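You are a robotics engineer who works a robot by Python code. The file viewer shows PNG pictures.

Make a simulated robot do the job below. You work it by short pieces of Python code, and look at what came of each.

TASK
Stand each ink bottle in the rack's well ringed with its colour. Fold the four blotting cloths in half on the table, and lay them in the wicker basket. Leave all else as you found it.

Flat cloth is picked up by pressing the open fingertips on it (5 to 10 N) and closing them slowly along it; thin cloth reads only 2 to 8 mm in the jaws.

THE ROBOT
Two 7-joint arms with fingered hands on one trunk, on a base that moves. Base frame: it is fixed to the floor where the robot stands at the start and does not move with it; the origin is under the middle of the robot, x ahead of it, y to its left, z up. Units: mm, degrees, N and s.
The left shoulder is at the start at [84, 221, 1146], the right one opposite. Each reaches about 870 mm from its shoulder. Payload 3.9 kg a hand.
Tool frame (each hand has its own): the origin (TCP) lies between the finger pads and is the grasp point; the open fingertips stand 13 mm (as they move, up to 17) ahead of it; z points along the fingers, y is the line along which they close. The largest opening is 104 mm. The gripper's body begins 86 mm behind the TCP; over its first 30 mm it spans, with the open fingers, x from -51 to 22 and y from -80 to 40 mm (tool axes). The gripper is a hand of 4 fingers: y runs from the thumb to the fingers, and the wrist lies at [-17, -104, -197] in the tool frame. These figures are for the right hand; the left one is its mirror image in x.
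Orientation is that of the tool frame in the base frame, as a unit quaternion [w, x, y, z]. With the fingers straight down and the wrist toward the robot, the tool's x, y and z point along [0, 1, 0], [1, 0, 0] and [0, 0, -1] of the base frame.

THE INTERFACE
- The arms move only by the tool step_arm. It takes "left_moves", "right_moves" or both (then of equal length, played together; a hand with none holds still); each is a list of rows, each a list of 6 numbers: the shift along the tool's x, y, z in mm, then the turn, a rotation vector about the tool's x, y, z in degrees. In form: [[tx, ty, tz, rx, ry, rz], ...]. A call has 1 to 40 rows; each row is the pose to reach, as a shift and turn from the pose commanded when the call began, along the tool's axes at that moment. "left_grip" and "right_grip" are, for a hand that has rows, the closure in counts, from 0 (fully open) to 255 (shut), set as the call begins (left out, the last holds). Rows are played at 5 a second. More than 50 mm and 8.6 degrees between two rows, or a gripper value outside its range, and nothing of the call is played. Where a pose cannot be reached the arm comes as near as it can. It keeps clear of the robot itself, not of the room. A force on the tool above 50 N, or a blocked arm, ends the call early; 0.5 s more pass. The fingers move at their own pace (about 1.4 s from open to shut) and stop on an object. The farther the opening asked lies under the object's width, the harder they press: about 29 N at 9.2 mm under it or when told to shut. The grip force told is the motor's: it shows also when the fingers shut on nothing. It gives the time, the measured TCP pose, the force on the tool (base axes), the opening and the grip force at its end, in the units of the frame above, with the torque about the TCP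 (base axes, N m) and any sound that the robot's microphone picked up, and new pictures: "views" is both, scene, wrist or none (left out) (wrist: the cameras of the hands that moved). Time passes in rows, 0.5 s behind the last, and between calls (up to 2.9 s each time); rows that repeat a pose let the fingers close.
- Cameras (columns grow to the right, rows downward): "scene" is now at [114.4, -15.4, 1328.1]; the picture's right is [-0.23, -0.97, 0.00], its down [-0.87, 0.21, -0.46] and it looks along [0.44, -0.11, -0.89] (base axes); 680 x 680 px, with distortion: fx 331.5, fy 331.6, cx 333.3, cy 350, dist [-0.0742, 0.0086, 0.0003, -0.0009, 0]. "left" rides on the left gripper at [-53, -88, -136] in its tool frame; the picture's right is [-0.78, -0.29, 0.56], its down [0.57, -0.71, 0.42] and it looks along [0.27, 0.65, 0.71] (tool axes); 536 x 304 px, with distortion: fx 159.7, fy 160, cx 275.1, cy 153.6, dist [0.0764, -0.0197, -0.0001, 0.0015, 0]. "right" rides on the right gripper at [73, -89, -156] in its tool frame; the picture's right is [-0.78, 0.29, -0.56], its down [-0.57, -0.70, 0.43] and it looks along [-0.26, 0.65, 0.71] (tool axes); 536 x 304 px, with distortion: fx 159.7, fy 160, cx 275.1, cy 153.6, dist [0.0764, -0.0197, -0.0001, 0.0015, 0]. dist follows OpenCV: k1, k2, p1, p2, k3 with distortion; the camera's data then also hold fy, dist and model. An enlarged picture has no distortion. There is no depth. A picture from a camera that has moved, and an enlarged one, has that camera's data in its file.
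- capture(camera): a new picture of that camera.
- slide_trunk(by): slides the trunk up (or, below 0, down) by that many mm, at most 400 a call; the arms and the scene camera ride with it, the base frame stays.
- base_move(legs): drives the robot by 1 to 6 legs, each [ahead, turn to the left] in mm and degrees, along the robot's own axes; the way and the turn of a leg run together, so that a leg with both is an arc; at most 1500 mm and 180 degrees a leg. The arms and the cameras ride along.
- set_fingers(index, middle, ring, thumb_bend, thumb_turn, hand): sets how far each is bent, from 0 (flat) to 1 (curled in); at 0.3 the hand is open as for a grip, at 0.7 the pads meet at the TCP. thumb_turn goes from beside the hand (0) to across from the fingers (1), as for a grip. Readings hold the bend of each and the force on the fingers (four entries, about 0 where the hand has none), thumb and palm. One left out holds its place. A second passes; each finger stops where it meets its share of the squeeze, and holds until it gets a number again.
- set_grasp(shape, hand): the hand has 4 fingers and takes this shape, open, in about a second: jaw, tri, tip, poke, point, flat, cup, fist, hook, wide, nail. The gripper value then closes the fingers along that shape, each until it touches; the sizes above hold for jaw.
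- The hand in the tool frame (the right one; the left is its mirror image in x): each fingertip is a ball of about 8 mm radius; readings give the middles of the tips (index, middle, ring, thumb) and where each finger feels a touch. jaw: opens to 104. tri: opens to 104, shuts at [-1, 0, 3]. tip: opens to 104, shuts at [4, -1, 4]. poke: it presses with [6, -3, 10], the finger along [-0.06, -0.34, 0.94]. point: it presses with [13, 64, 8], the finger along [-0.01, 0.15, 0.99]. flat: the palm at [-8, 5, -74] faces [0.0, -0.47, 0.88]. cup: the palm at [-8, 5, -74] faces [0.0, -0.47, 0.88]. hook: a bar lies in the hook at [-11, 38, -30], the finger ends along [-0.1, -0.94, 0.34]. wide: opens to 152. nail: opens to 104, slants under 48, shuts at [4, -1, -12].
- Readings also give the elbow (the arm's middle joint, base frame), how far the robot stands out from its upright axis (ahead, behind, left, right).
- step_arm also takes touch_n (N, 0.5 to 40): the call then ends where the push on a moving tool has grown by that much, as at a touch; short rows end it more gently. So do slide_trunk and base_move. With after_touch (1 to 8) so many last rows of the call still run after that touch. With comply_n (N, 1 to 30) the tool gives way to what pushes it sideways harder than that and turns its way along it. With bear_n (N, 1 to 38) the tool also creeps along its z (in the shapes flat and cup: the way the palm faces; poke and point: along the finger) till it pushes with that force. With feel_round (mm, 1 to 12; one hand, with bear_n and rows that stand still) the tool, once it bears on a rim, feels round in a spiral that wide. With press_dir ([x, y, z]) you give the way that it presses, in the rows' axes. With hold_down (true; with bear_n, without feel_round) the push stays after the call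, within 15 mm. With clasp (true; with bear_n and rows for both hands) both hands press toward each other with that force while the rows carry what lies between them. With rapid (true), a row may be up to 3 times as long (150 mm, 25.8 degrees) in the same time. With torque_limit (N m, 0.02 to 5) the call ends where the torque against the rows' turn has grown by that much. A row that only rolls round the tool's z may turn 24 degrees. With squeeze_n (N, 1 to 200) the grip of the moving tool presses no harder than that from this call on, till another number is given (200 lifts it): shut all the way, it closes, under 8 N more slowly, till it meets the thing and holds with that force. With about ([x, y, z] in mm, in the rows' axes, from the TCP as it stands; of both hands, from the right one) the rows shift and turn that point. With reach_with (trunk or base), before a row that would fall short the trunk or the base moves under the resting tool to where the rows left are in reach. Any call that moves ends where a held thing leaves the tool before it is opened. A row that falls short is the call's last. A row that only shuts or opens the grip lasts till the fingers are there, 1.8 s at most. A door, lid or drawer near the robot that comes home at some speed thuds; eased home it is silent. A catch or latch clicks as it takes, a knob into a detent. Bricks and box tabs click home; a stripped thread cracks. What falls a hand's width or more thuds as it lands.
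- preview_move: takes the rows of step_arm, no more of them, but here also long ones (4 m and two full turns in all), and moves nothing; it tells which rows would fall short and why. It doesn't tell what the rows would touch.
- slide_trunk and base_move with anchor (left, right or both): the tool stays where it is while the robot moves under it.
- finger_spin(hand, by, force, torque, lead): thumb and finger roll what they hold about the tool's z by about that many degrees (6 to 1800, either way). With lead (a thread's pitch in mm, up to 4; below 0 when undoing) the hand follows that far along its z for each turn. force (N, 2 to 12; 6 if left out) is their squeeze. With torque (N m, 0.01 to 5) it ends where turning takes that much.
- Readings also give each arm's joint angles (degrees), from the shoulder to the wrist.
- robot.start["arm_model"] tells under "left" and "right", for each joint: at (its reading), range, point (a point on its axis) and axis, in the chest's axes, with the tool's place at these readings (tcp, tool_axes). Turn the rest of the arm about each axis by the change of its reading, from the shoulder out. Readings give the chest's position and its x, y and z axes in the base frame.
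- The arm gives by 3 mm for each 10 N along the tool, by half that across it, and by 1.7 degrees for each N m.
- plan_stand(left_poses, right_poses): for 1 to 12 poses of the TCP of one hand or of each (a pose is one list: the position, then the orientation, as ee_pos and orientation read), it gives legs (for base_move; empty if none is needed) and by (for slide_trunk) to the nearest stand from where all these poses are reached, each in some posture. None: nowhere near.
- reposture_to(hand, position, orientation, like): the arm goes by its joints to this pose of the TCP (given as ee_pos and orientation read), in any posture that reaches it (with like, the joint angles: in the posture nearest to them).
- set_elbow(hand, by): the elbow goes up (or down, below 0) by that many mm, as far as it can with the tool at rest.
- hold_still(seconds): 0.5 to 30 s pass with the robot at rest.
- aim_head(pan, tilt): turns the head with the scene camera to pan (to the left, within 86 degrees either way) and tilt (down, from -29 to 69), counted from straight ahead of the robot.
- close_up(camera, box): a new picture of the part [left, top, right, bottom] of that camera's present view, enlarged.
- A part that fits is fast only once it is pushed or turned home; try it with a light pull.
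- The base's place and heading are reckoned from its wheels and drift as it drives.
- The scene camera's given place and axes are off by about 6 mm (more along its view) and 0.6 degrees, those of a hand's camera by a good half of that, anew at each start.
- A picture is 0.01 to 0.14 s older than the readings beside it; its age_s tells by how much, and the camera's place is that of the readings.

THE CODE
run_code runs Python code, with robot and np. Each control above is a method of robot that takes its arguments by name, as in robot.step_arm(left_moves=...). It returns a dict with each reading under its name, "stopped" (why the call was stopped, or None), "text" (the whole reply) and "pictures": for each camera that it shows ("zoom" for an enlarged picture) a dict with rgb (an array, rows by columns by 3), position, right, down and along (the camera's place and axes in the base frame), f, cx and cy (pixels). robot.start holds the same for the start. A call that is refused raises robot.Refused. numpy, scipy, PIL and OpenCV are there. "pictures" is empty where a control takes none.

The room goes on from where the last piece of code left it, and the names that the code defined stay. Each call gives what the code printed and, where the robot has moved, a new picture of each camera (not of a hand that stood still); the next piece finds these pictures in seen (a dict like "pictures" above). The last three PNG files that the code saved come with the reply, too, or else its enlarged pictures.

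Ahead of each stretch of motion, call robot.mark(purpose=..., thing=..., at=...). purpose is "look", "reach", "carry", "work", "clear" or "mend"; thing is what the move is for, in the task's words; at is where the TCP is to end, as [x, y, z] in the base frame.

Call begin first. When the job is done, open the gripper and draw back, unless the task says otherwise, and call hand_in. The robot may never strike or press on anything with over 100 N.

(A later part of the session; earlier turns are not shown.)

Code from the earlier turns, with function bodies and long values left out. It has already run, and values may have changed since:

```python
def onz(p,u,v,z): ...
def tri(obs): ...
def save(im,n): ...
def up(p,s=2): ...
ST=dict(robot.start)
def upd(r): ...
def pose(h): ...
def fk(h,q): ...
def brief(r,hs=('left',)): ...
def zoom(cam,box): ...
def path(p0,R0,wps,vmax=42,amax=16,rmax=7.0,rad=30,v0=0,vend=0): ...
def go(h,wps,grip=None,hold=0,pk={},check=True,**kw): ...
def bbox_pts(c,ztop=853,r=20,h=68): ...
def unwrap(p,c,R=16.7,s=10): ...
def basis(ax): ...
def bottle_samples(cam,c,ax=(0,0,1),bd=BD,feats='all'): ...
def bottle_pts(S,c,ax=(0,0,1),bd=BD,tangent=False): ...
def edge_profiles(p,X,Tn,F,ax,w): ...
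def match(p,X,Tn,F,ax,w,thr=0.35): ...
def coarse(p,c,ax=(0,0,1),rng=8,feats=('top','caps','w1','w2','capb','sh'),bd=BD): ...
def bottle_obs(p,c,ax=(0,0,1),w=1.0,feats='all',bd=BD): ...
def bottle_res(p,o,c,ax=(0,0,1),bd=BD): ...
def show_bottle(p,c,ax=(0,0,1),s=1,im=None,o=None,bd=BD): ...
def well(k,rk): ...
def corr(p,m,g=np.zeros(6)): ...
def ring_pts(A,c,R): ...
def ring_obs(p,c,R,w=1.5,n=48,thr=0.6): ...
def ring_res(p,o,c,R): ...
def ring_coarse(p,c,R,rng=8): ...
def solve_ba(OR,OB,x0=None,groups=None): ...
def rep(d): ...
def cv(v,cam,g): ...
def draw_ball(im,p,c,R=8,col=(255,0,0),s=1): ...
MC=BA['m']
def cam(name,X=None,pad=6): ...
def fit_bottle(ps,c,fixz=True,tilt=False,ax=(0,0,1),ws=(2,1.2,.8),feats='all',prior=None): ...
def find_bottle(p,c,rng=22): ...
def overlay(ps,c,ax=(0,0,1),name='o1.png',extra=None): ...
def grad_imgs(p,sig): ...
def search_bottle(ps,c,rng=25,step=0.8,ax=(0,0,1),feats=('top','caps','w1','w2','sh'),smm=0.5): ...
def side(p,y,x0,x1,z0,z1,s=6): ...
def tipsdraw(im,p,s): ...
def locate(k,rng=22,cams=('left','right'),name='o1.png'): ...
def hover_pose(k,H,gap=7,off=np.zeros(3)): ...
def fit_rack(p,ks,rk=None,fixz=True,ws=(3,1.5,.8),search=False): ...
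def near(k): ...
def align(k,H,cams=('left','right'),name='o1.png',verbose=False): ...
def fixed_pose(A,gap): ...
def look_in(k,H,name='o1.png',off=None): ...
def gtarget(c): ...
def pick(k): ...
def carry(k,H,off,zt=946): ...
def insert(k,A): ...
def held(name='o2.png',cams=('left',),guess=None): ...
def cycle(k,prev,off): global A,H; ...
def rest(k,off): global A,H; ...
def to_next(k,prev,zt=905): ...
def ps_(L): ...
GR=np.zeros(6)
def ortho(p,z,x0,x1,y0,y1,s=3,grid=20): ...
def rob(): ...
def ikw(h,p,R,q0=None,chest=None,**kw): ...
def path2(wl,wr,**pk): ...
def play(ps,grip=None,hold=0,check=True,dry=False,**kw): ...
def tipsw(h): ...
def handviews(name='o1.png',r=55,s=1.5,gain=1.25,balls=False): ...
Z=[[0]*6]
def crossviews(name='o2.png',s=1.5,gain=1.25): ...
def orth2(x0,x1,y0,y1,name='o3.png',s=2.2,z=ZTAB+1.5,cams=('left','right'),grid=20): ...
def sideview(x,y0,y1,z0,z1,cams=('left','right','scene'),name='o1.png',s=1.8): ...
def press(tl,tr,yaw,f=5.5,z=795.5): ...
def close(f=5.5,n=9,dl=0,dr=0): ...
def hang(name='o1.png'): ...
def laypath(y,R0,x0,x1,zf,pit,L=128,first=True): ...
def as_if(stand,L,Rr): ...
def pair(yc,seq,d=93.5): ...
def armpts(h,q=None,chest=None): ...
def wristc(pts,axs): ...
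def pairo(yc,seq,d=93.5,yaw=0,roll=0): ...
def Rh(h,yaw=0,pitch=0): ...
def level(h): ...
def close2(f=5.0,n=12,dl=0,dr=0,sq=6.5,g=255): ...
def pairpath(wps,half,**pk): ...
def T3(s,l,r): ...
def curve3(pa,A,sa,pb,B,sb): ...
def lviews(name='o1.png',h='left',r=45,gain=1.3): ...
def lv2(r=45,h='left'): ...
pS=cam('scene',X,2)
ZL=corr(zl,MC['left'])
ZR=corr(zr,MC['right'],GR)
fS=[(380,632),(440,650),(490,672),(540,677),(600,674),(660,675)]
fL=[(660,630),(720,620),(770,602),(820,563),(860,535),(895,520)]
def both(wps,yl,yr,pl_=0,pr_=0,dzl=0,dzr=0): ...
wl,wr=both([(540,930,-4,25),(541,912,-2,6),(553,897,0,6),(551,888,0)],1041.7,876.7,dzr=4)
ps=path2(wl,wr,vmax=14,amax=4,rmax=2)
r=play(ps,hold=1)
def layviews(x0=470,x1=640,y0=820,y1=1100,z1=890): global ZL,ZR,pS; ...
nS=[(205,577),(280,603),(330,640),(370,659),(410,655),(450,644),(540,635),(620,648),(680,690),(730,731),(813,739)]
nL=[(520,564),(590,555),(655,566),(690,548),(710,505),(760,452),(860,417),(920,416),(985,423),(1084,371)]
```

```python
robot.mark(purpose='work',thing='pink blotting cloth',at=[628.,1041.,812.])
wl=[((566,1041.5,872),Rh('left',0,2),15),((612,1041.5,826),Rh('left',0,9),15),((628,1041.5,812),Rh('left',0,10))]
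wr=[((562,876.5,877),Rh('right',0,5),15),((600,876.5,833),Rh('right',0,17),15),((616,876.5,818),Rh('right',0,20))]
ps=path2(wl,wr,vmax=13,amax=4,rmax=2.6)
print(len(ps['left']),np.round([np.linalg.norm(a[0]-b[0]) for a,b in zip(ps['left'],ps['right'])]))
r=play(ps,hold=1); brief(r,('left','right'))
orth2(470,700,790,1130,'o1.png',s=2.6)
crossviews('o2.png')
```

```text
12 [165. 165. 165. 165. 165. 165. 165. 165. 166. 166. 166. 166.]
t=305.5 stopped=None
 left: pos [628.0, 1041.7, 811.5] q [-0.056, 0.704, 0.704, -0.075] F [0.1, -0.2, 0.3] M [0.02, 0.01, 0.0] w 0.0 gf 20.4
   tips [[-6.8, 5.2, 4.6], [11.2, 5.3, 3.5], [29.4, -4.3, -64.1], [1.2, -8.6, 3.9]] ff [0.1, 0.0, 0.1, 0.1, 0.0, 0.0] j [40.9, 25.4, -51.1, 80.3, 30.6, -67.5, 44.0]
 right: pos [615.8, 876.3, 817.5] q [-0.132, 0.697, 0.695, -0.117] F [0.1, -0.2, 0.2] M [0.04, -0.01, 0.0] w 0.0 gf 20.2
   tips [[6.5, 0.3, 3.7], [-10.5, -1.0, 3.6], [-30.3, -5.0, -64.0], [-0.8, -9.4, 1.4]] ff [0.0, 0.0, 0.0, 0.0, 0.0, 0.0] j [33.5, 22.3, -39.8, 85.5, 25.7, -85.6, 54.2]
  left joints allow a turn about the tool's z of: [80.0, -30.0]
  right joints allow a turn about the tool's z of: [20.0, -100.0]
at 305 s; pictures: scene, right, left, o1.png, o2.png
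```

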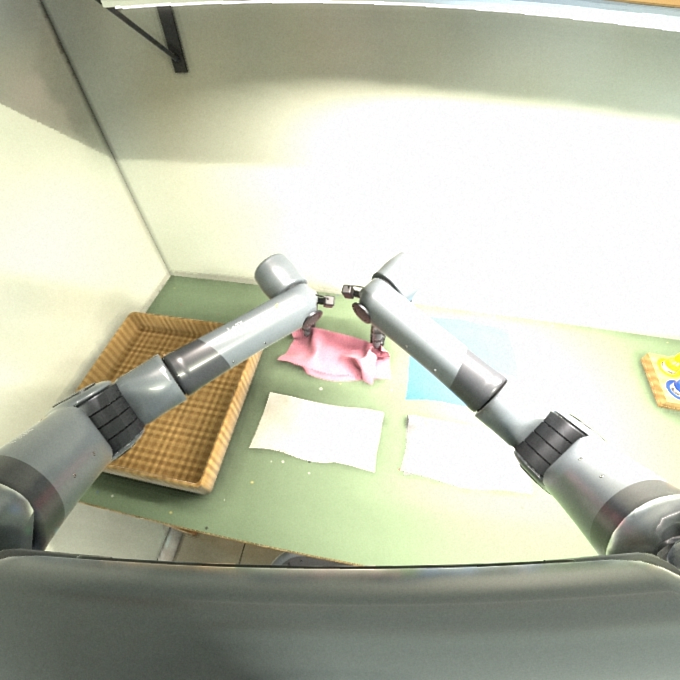

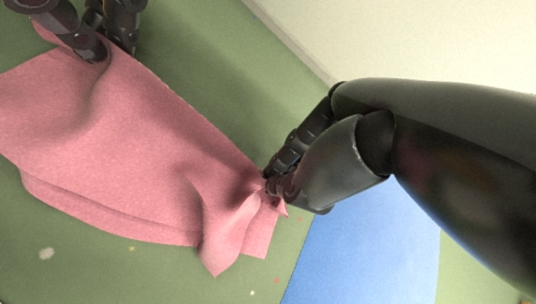

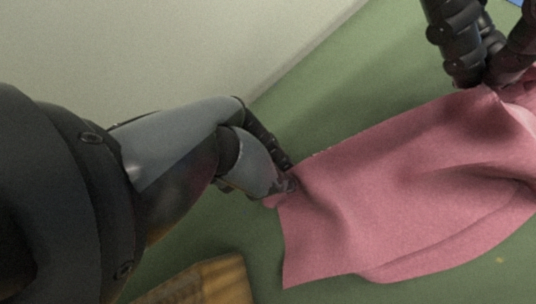

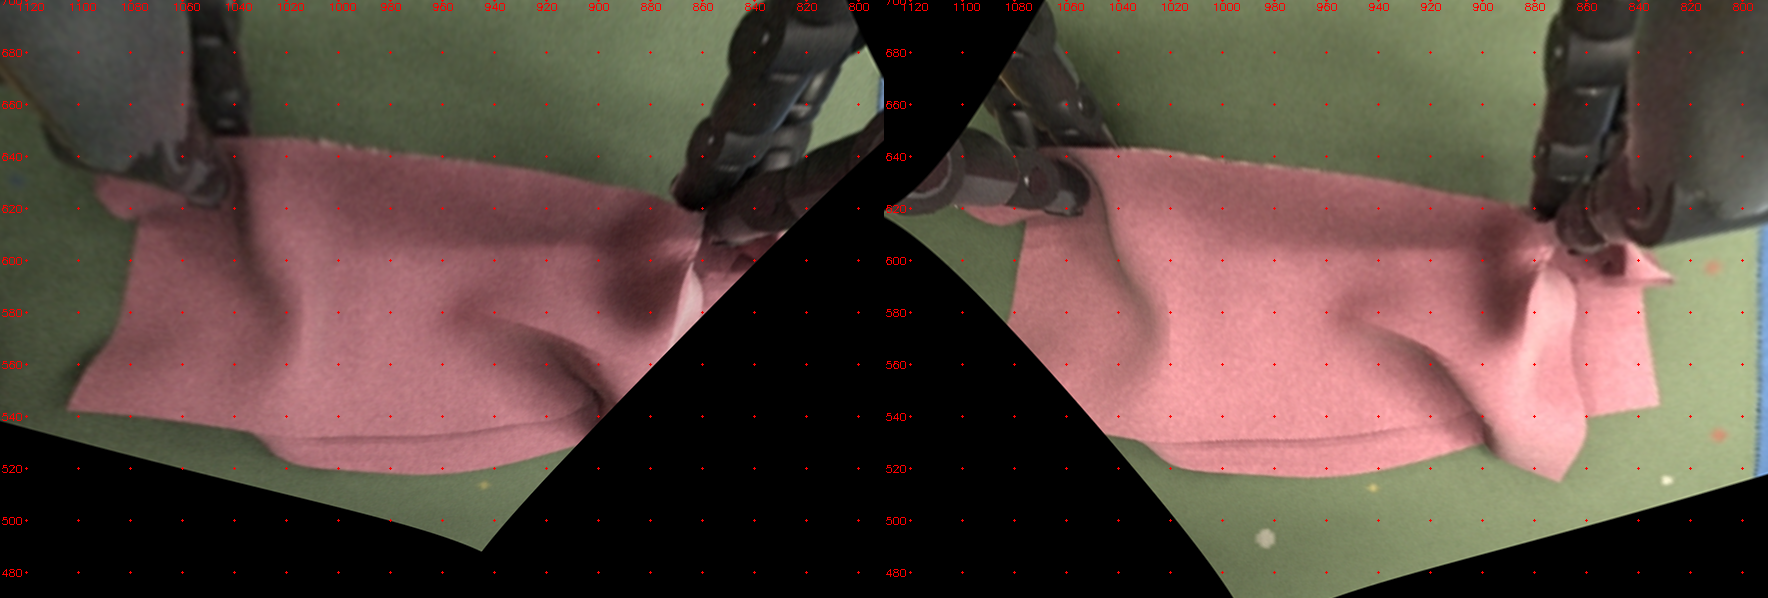

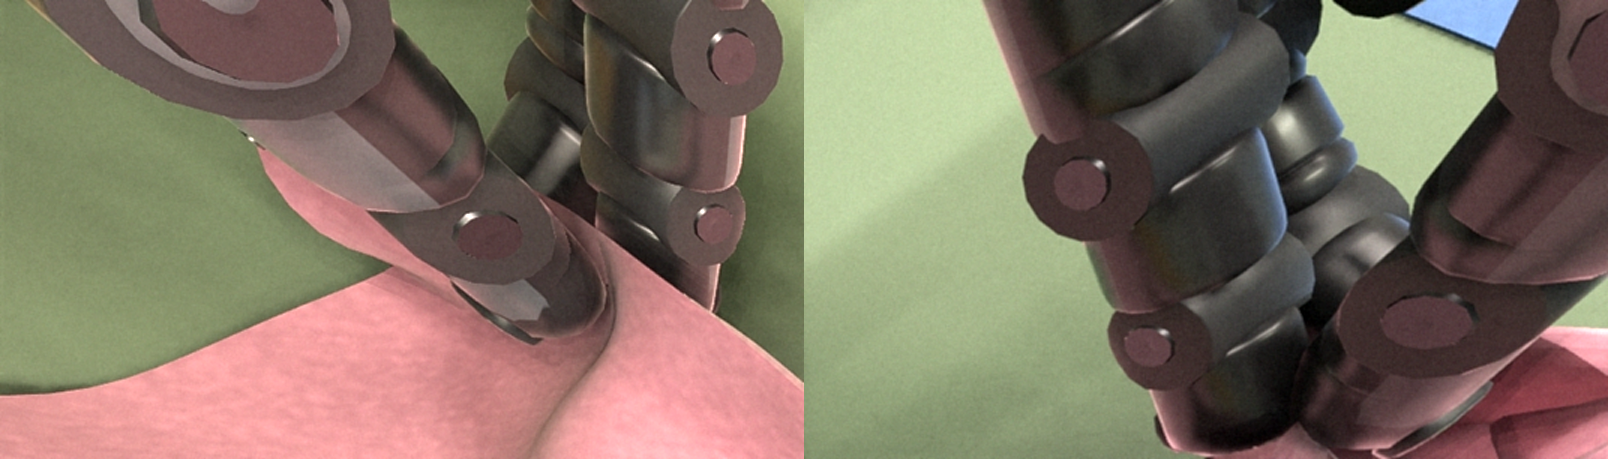

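```python
robot.mark(purpose='clear',thing='pink blotting cloth',at=[650.,1046.,870.])
pl,Rl=pose('left'); pr,Rr=pose('right')
wl=[(pl+[14,0,2],Rl,6),(pl+[28,1,16],Rl,10),(pl+[22,6,62],Rh('left',0,4))]
wr=[(pr+[14,0,0],Rr,6),(pr+[28,-2,14],Rr,10),(pr+[24,-10,56],Rh('right',0,8))]
ps=path2(wl,wr,vmax=14,amax=4,rmax=3)
ps={h:[pose(h)]*1+v for h,v in ps.items()}
r=play(ps,grip=195); brief(r,('left','right'))
orth2(470,700,790,1130,'o1.png',s=2.6)
orth2(470,700,790,1130,'o2.png',s=2.6,cams=('scene',))
```

```text
t=309.0 stopped=None
 left: pos [649.9, 1047.7, 873.9] q [-0.021, 0.706, 0.707, -0.032] F [0.0, 0.3, 0.5] M [-0.02, 0.02, -0.02] w 24.1 gf 0.1
   tips [[-10.3, 20.8, 3.8], [10.7, 19.4, 4.2], [30.1, -6.3, -53.9], [0.3, -21.7, 3.3]] ff [0.0, 0.1, 0.0, 0.0, 0.0, 0.0] j [43.3, 28.8, -49.3, 86.4, 28.9, -69.0, 45.7]
 right: pos [639.7, 866.5, 873.2] q [-0.065, 0.705, 0.705, -0.042] F [0.3, -0.3, 0.0] M [0.04, 0.04, 0.01] w 24.4 gf 0.0
   tips [[8.5, 19.8, 3.8], [-10.7, 20.1, 3.2], [-30.3, -6.5, -54.1], [0.0, -21.6, 3.0]] ff [0.0, 0.0, 0.1, 0.1, 0.0, 0.1] j [32.6, 27.1, -39.2, 95.1, 19.5, -84.0, 56.8]
  left joints allow a turn about the tool's z of: [90.0, -30.0]
  right joints allow a turn about the tool's z of: [30.0, -120.0]
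at 309 s; pictures: scene, right, left, o1.png, o2.png
```

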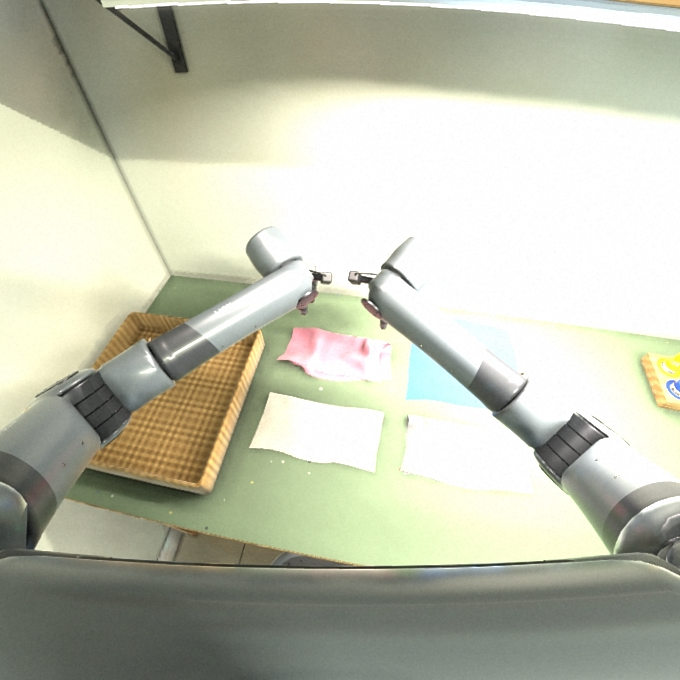

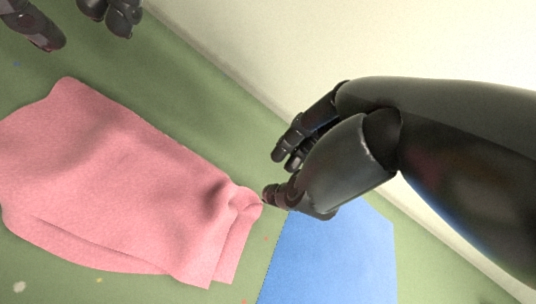

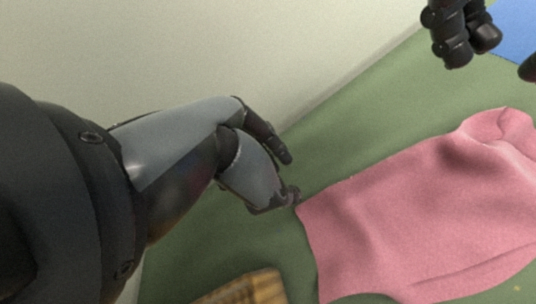

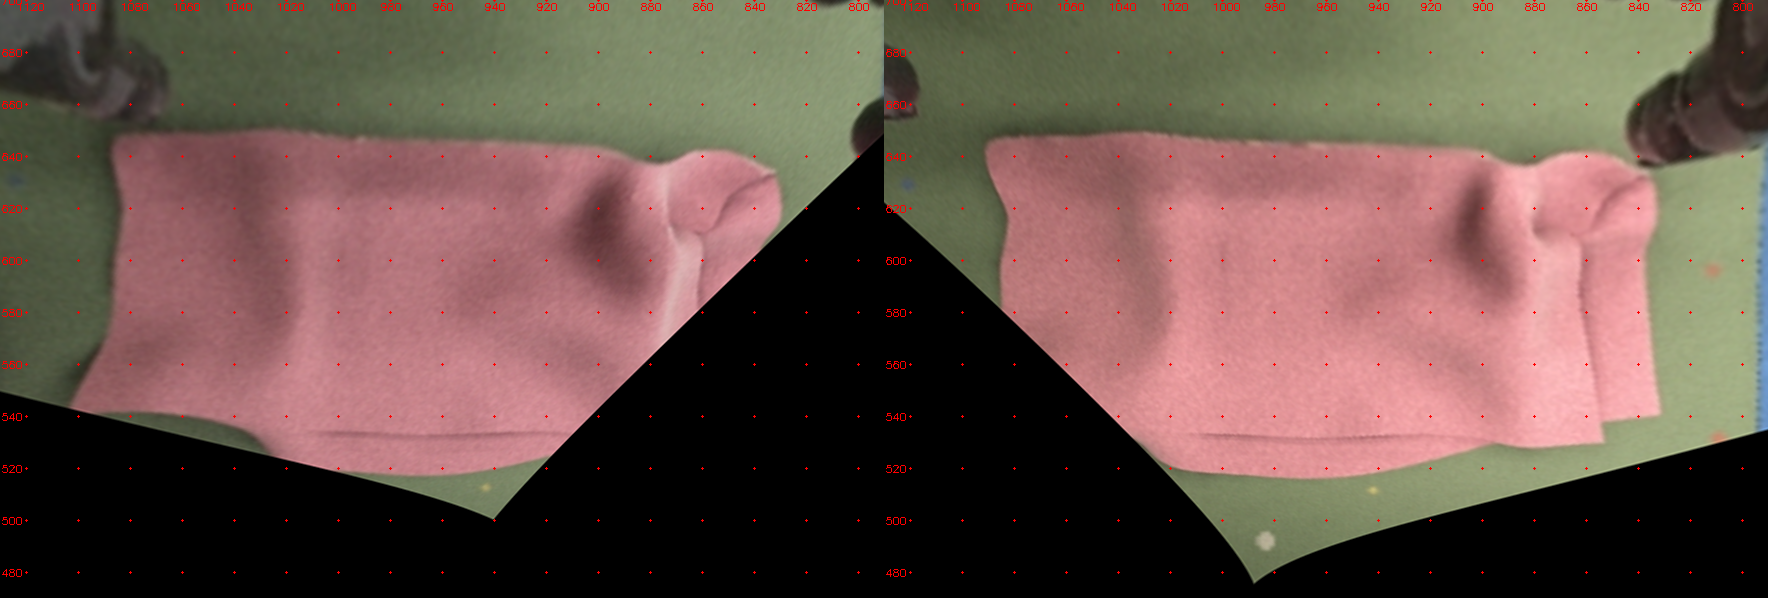

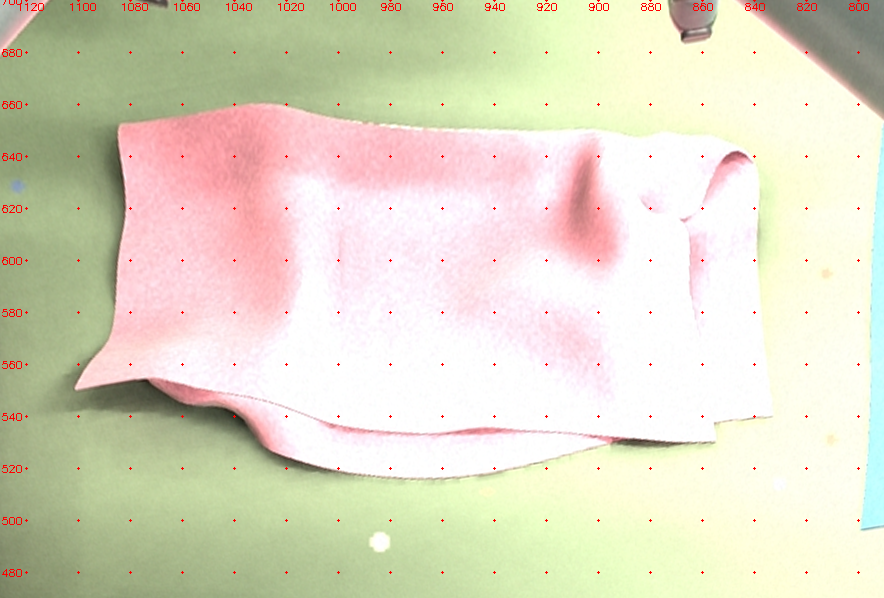

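```python
def dark(p,s=1.5,g=2): return np.clip(255*(up(p,s)/255.)**g,0,255).astype(np.uint8)
XL=np.array([(x,y,z) for x in (520,660) for y in (1000,1110) for z in (780,800)],float)
XR=np.array([(x,y,z) for x in (560,660) for y in (820,920) for z in (780,800)],float)
sL=cam('scene',XL,0); sR=cam('scene',XR,0)
save(np.hstack([dark(sL,1.3,2.2),dark(sR,1.3,3.5)]),'o1.png')
lR=cam('left',XR,0); rR=cam('right',XR,0); lL=cam('left',XL,0); rL=cam('right',XL,0)
br=lambda p,s=1.7,g=1.3: np.clip(up(p,s)*g,0,255).astype(np.uint8)
save(np.vstack([np.hstack([br(lR,g=1.1),br(rR,g=1.0)]),np.hstack([br(lL),br(rL)])]),'o2.png')
```

```text
at 309 s; pictures: o1.png, o2.png
```

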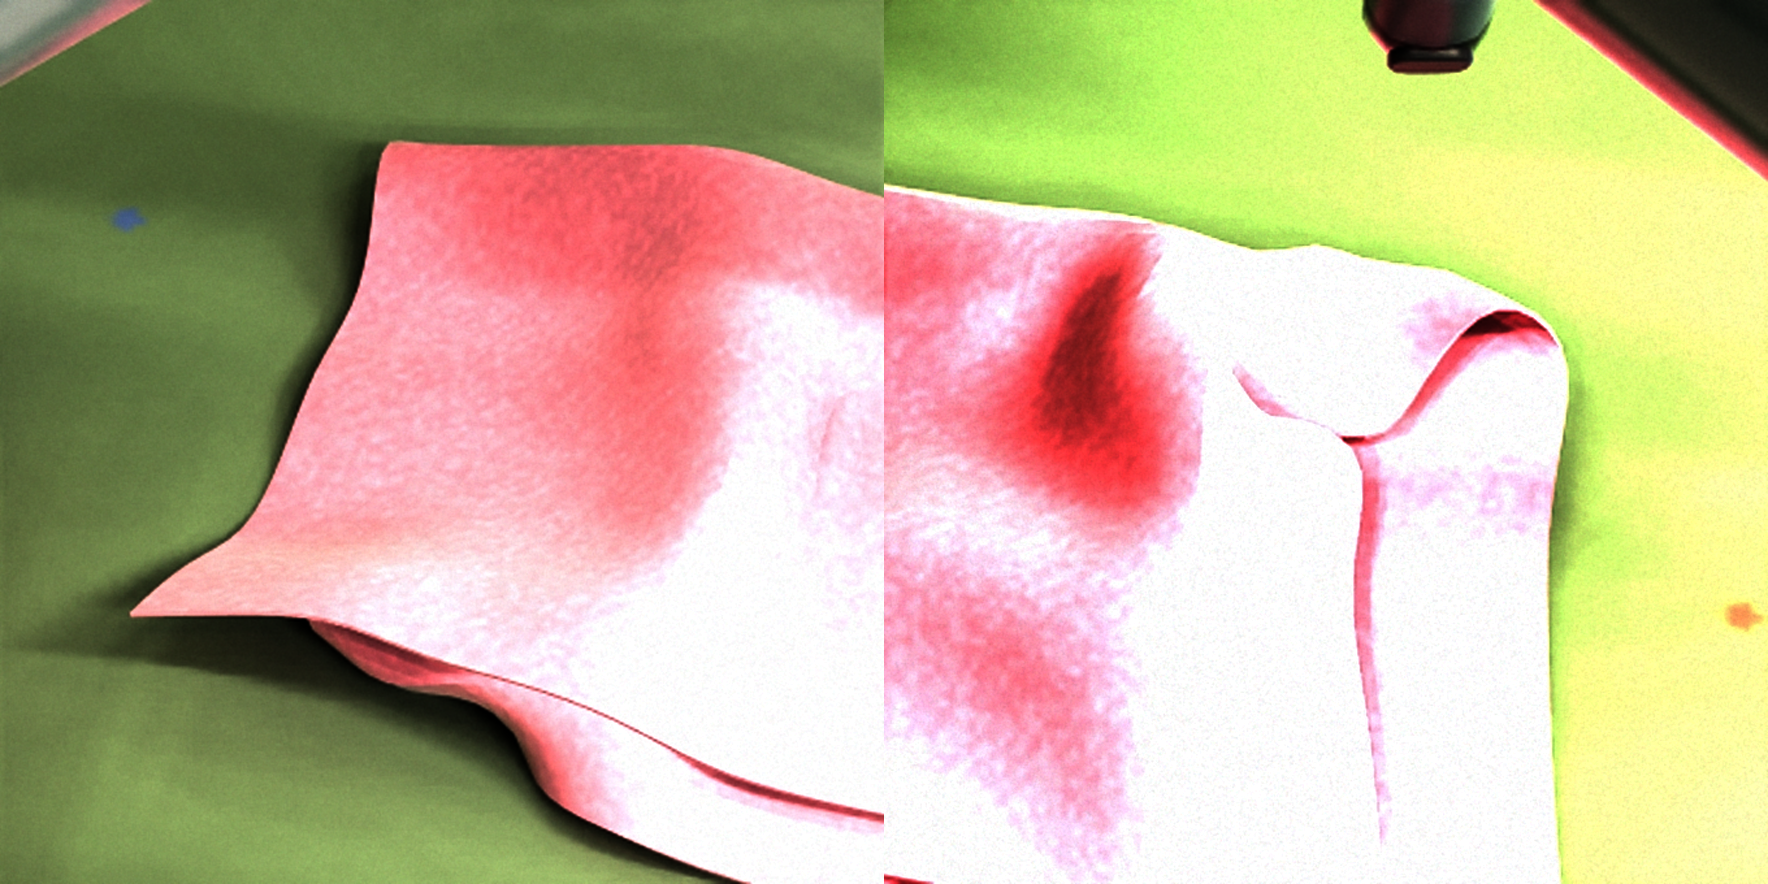

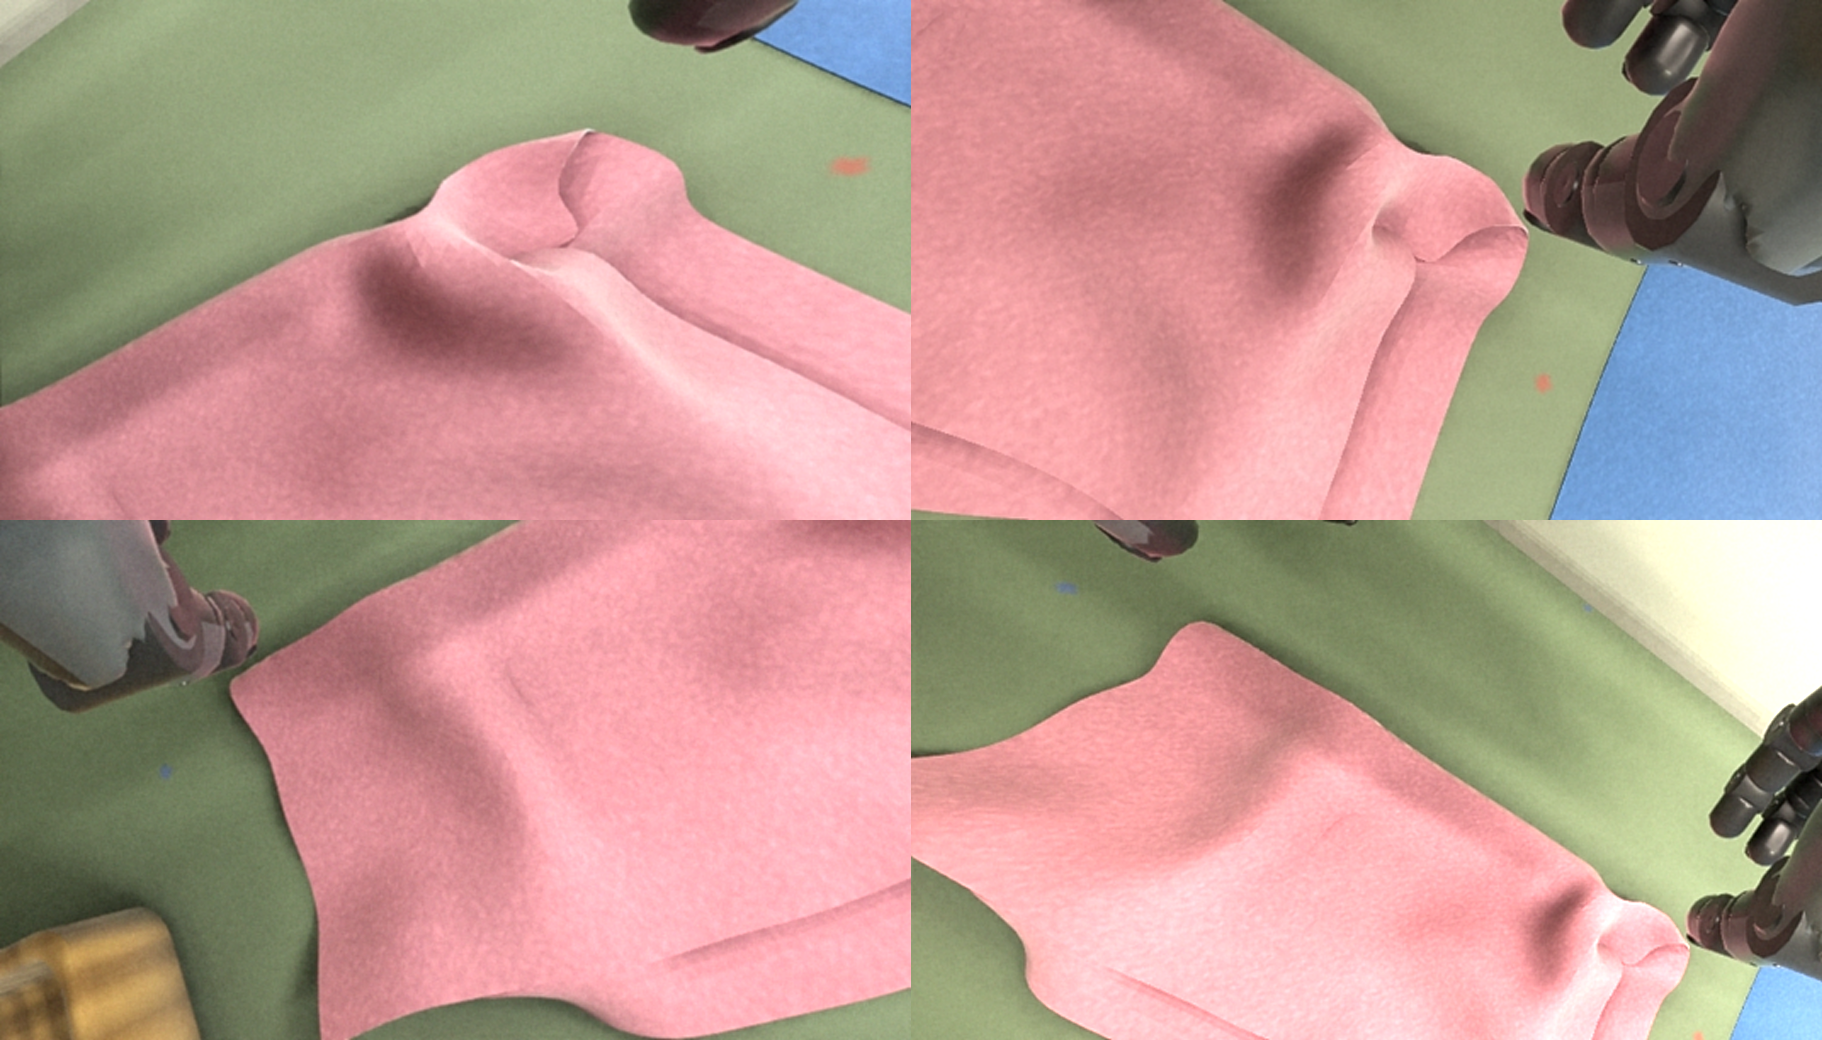

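```python
robot.mark(purpose='mend',thing='pink blotting cloth',at=[641.,1060.,794.])
RL=Rh('left',-1,6); RR=Rh('right',-1,14)
wl=[((642,1060,830),RL,20),((641,1060,800),RL)]
wr=[((638,897,830),RR,20),((635.5,897,802),RR)]
ps=path2(wl,wr,vmax=20,amax=7,rmax=3)
def camgap(ps): return round(min(np.linalg.norm((a[0]+a[1]@[-53,-88,-136])-(b[0]+b[1]@[73,-89,-156])) for a,b in zip(ps['left'],ps['right'])))
print(camgap(ps))
r=play(ps,grip=198)
r=upd(robot.step_arm(left_moves=Z*5,right_moves=Z*5,bear_n=3)); brief(r,('left','right')); print(level('left'),level('right'))
print(tipsw('left'),tipsw('right'))
crossviews('o2.png'); o=handviews('o1.png')
```

```text
59
t=312.1 stopped=None
 left: pos [640.9, 1059.8, 793.9] q [-0.031, 0.712, 0.7, -0.047] F [0.0, 0.0, 0.5] M [0.02, 0.03, 0.01] w 23.7 gf 0.2
   tips [[-9.0, 19.3, 4.0], [10.7, 19.4, 4.2], [30.1, -6.3, -53.9], [0.3, -21.7, 3.3]] ff [0.1, 0.0, 0.0, 0.0, 0.0, 0.1] j [39.4, 26.4, -51.9, 77.7, 27.8, -59.9, 42.9]
 right: pos [634.5, 897.3, 796.1] q [-0.098, 0.71, 0.693, -0.079] F [0.4, -0.3, 0.1] M [0.05, 0.04, 0.01] w 23.1 gf 0.0
   tips [[7.9, 18.3, 4.2], [-11.3, 18.5, 4.2], [-30.3, -6.5, -54.1], [1.2, -19.7, 3.3]] ff [0.1, 0.0, 0.1, 0.1, 0.0, 0.1] j [34.5, 19.7, -43.5, 79.7, 19.4, -78.0, 58.3]
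  left_mean force: [0.12, 0.08, 0.26]
  right_mean force: [0.2, -0.38, 0.12]
  left joints allow a turn about the tool's z of: [70.0, -30.0]
  right joints allow a turn about the tool's z of: [20.0, -100.0]
-30.0 -44.8
[[ 659.5  1050.37  788.02]
 [ 659.88 1070.05  787.34]
 [ 618.98 1060.42  793.  ]] [[651.4  904.94 787.67]
 [651.07 885.75 787.17]
 [614.64 899.   797.83]]
at 312 s; pictures: scene, right, left, o2.png, o1.png
```

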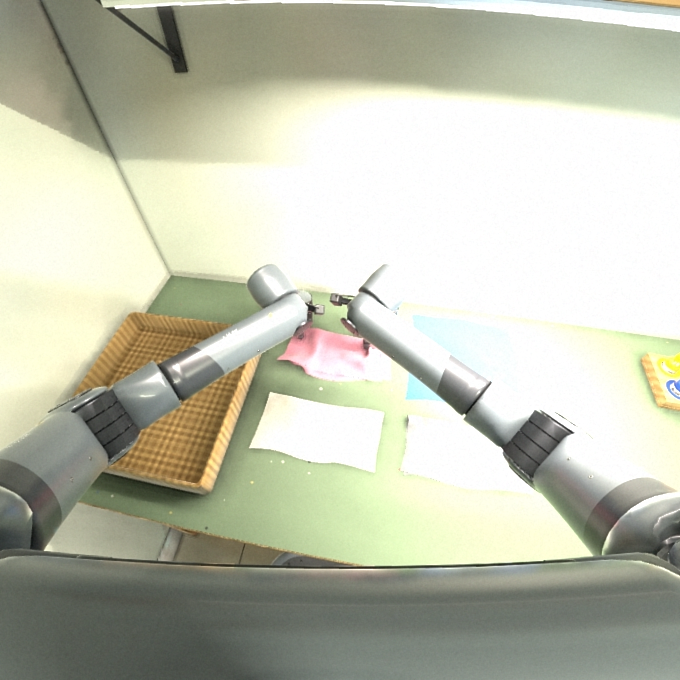

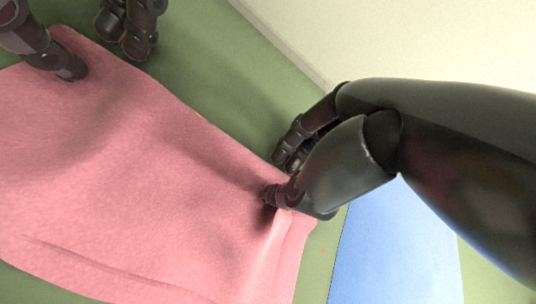

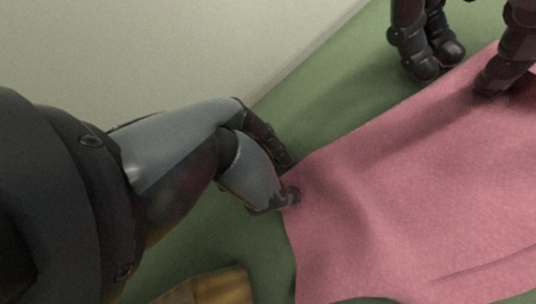

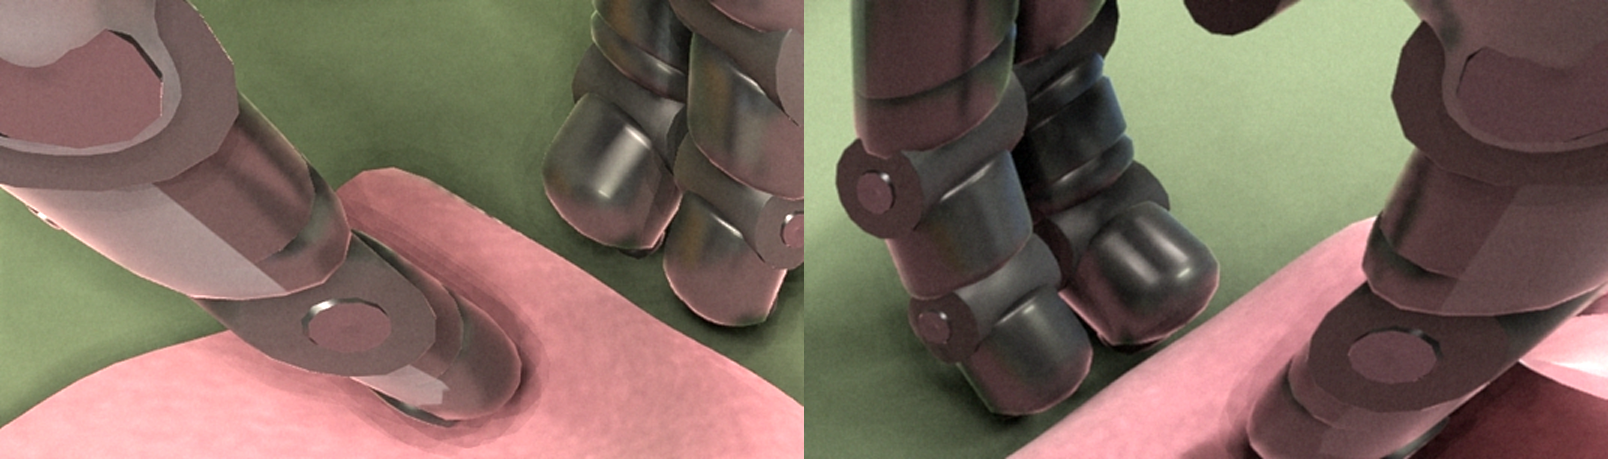

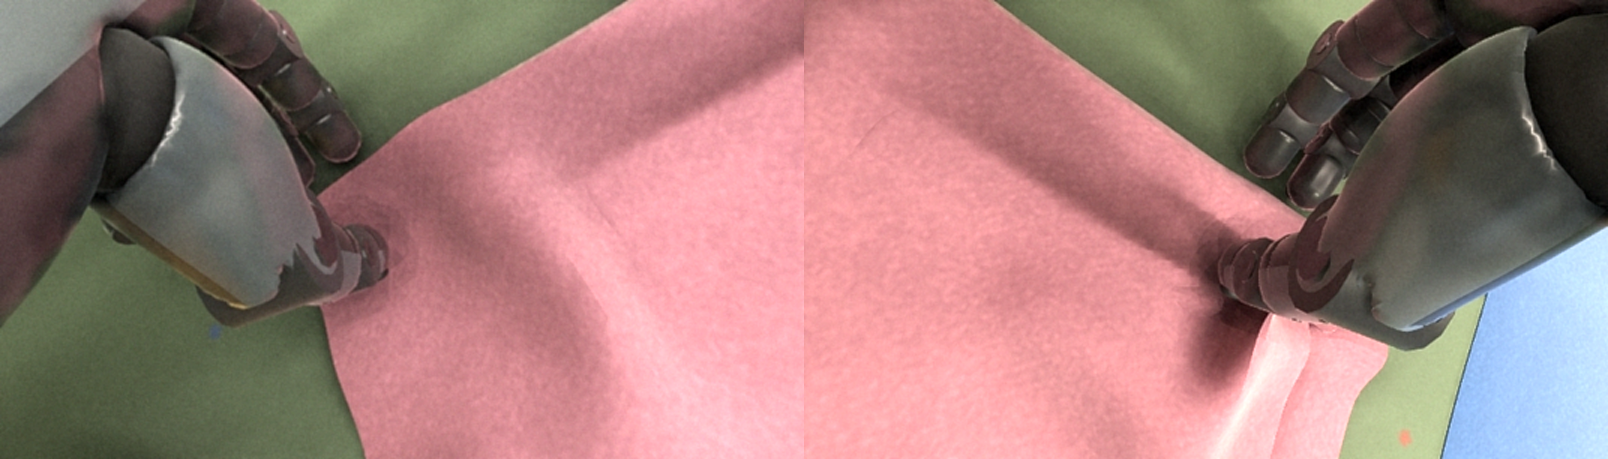

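```python
r=upd(robot.step_arm(left_moves=Z*2,right_moves=Z*2,bear_n=3)); print([ (ST[h+'_ee_pos'],ST[h+'_ft_force'],level(h)) for h in ('left','right')])
r=close2(3,6,0,0,20)
crossviews('o2.png'); o=handviews('o1.png')
```

```text
[([640.4, 1059.5, 793.1], [-0.1, 0.0, 2.1], 29.1), ([634.1, 897.4, 795.9], [1.0, -0.7, 3.4], 8.2)]
t=316.0 stopped=None
 left: pos [639.9, 1059.4, 791.6] q [-0.031, 0.712, 0.7, -0.046] F [0.9, 0.1, 2.9] M [0.0, 0.02, -0.01] w 0.0 gf 19.8
   tips [[-6.5, 2.6, 3.8], [11.1, 0.7, 4.5], [30.1, -5.0, -63.4], [-0.1, -11.5, 4.0]] ff [0.1, 0.1, 0.0, 0.1, 0.1, 0.1] j [39.3, 26.3, -52.0, 77.3, 27.6, -59.5, 42.9]
 right: pos [633.6, 897.2, 794.5] q [-0.099, 0.71, 0.693, -0.078] F [0.0, -0.1, 2.9] M [0.09, 0.03, 0.02] w 0.0 gf 19.7
   tips [[7.0, 6.2, 5.0], [-11.5, 5.1, 4.9], [-30.2, -5.4, -65.3], [-0.2, -10.1, 4.1]] ff [0.1, 0.0, 0.0, 0.1, 0.0, 0.0] j [34.4, 19.6, -43.6, 79.6, 19.3, -77.7, 58.3]
  left_mean force: [0.74, -0.01, 2.77]
  right_mean force: [-0.05, -0.19, 3.15]
  left joints allow a turn about the tool's z of: [70.0, -20.0]
  right joints allow a turn about the tool's z of: [20.0, -100.0]
at 316 s; pictures: scene, right, left, o2.png, o1.png
```

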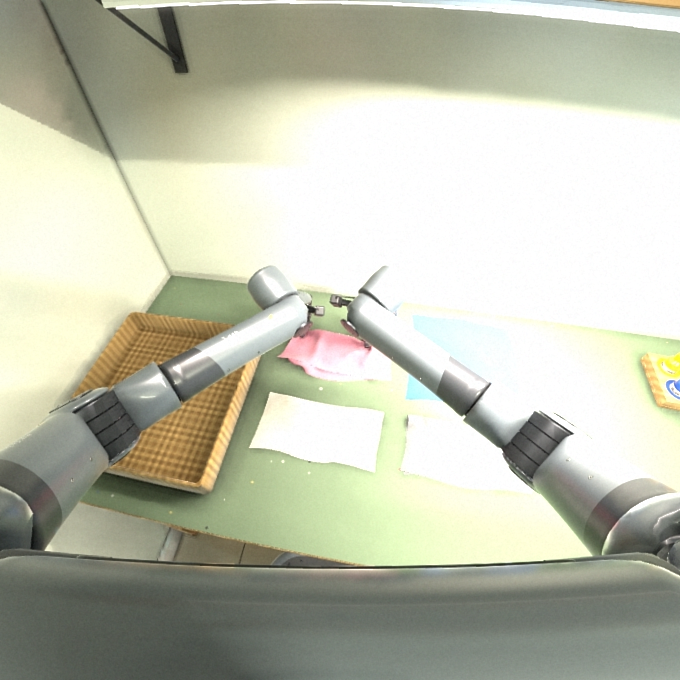

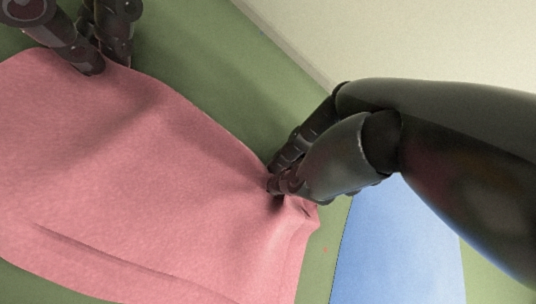

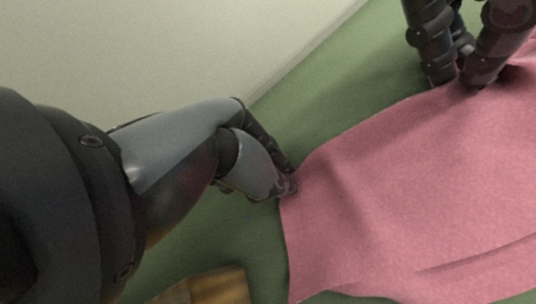

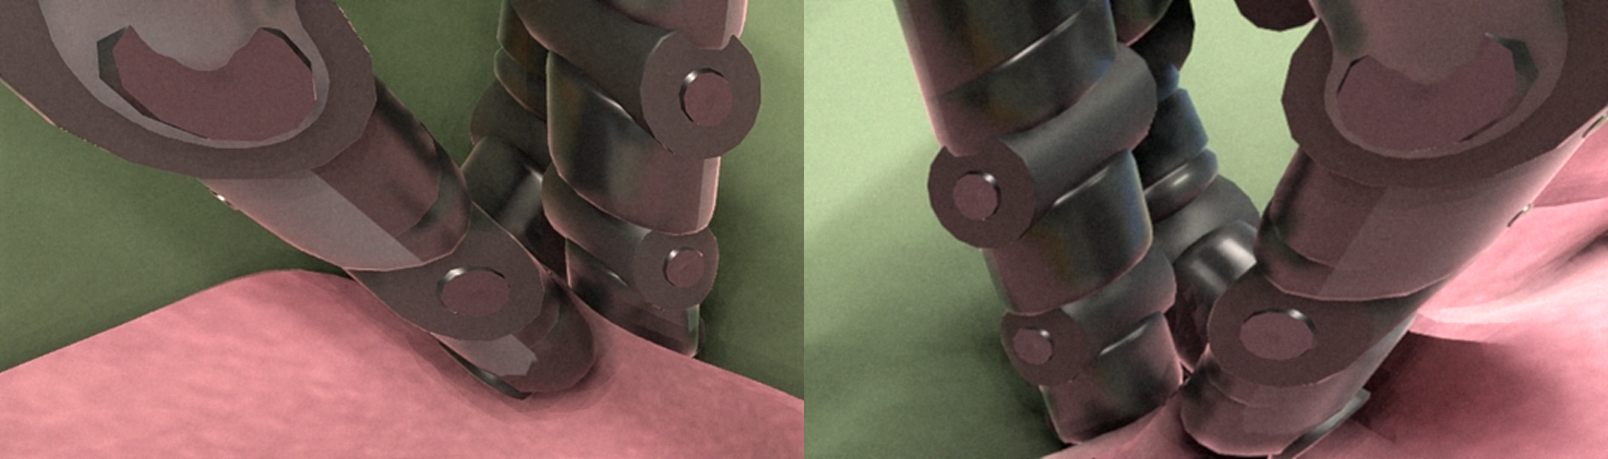

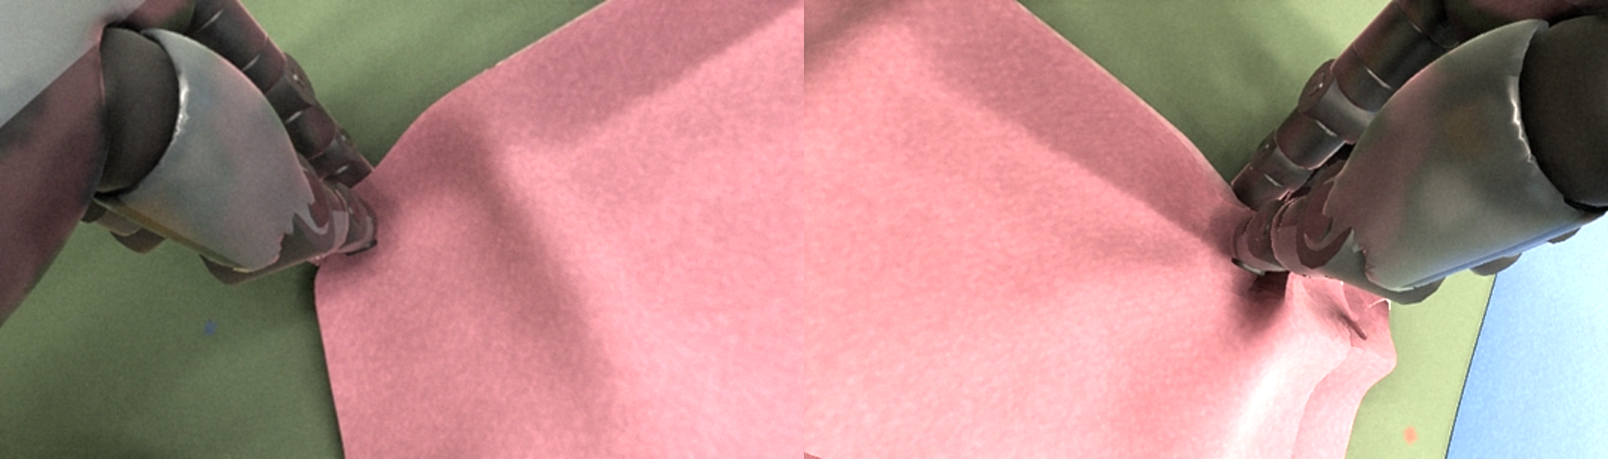

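```python
robot.mark(purpose='mend',thing='pink blotting cloth',at=[535.,1059.,955.])
wl=[((632,1059,832),Rh('left',0,4),25),((560,1059,915),Rh('left',0,-3),30),((535,1059,955),Rh('left',0,-4))]
wr=[((627,897.5,835),Rh('right',0,12),25),((559,897.5,918),Rh('right',0,6),30),((535,897.5,958),Rh('right',0,5))]
ps=path2(wl,wr,vmax=18,amax=4,rmax=3)
print(len(ps['left']),camgap(ps),np.round([np.linalg.norm(a[0]-b[0]) for a,b in zip(ps['left'],ps['right'])]))
r=play(ps,hold=2); brief(r,('left','right'))
layviews(470,600,820,1100,960)
```

```text
16 57 [162. 162. 162. 162. 162. 162. 162. 162. 162. 162. 162. 162. 162. 162. 162. 162.]
t=319.7 stopped=None
 left: pos [535.1, 1058.6, 953.8] q [0.031, 0.707, 0.706, 0.014] F [-0.1, -0.2, 0.1] M [0.02, 0.01, 0.0] w 0.0 gf 20.3
   tips [[-6.5, 2.6, 3.8], [11.1, 0.7, 4.5], [30.1, -5.0, -63.4], [-0.1, -11.5, 4.0]] ff [0.0, 0.1, 0.0, 0.0, 0.0, 0.1] j [27.0, 42.5, -42.2, 124.2, 20.5, -80.1, 52.9]
 right: pos [534.8, 897.7, 957.0] q [-0.042, 0.707, 0.706, -0.028] F [0.2, -0.4, 0.0] M [0.07, 0.01, 0.02] w 0.0 gf 19.9
   tips [[7.5, 3.8, 5.2], [-11.3, 4.3, 3.9], [-30.2, -5.4, -65.3], [-2.4, -9.3, 3.1]] ff [0.0, 0.1, 0.0, 0.0, 0.0, 0.0] j [28.4, 24.5, -41.3, 119.7, 11.7, -104.9, 63.7]
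  left_mean force: [0.02, -0.18, 0.14]
  right_mean force: [0.23, -0.52, 0.02]
  left joints allow a turn about the tool's z of: [230.0, -30.0]
  right joints allow a turn about the tool's z of: [20.0, -250.0]
at 321 s; pictures: scene, right, left, o3.png, o1.png, o2.png
```

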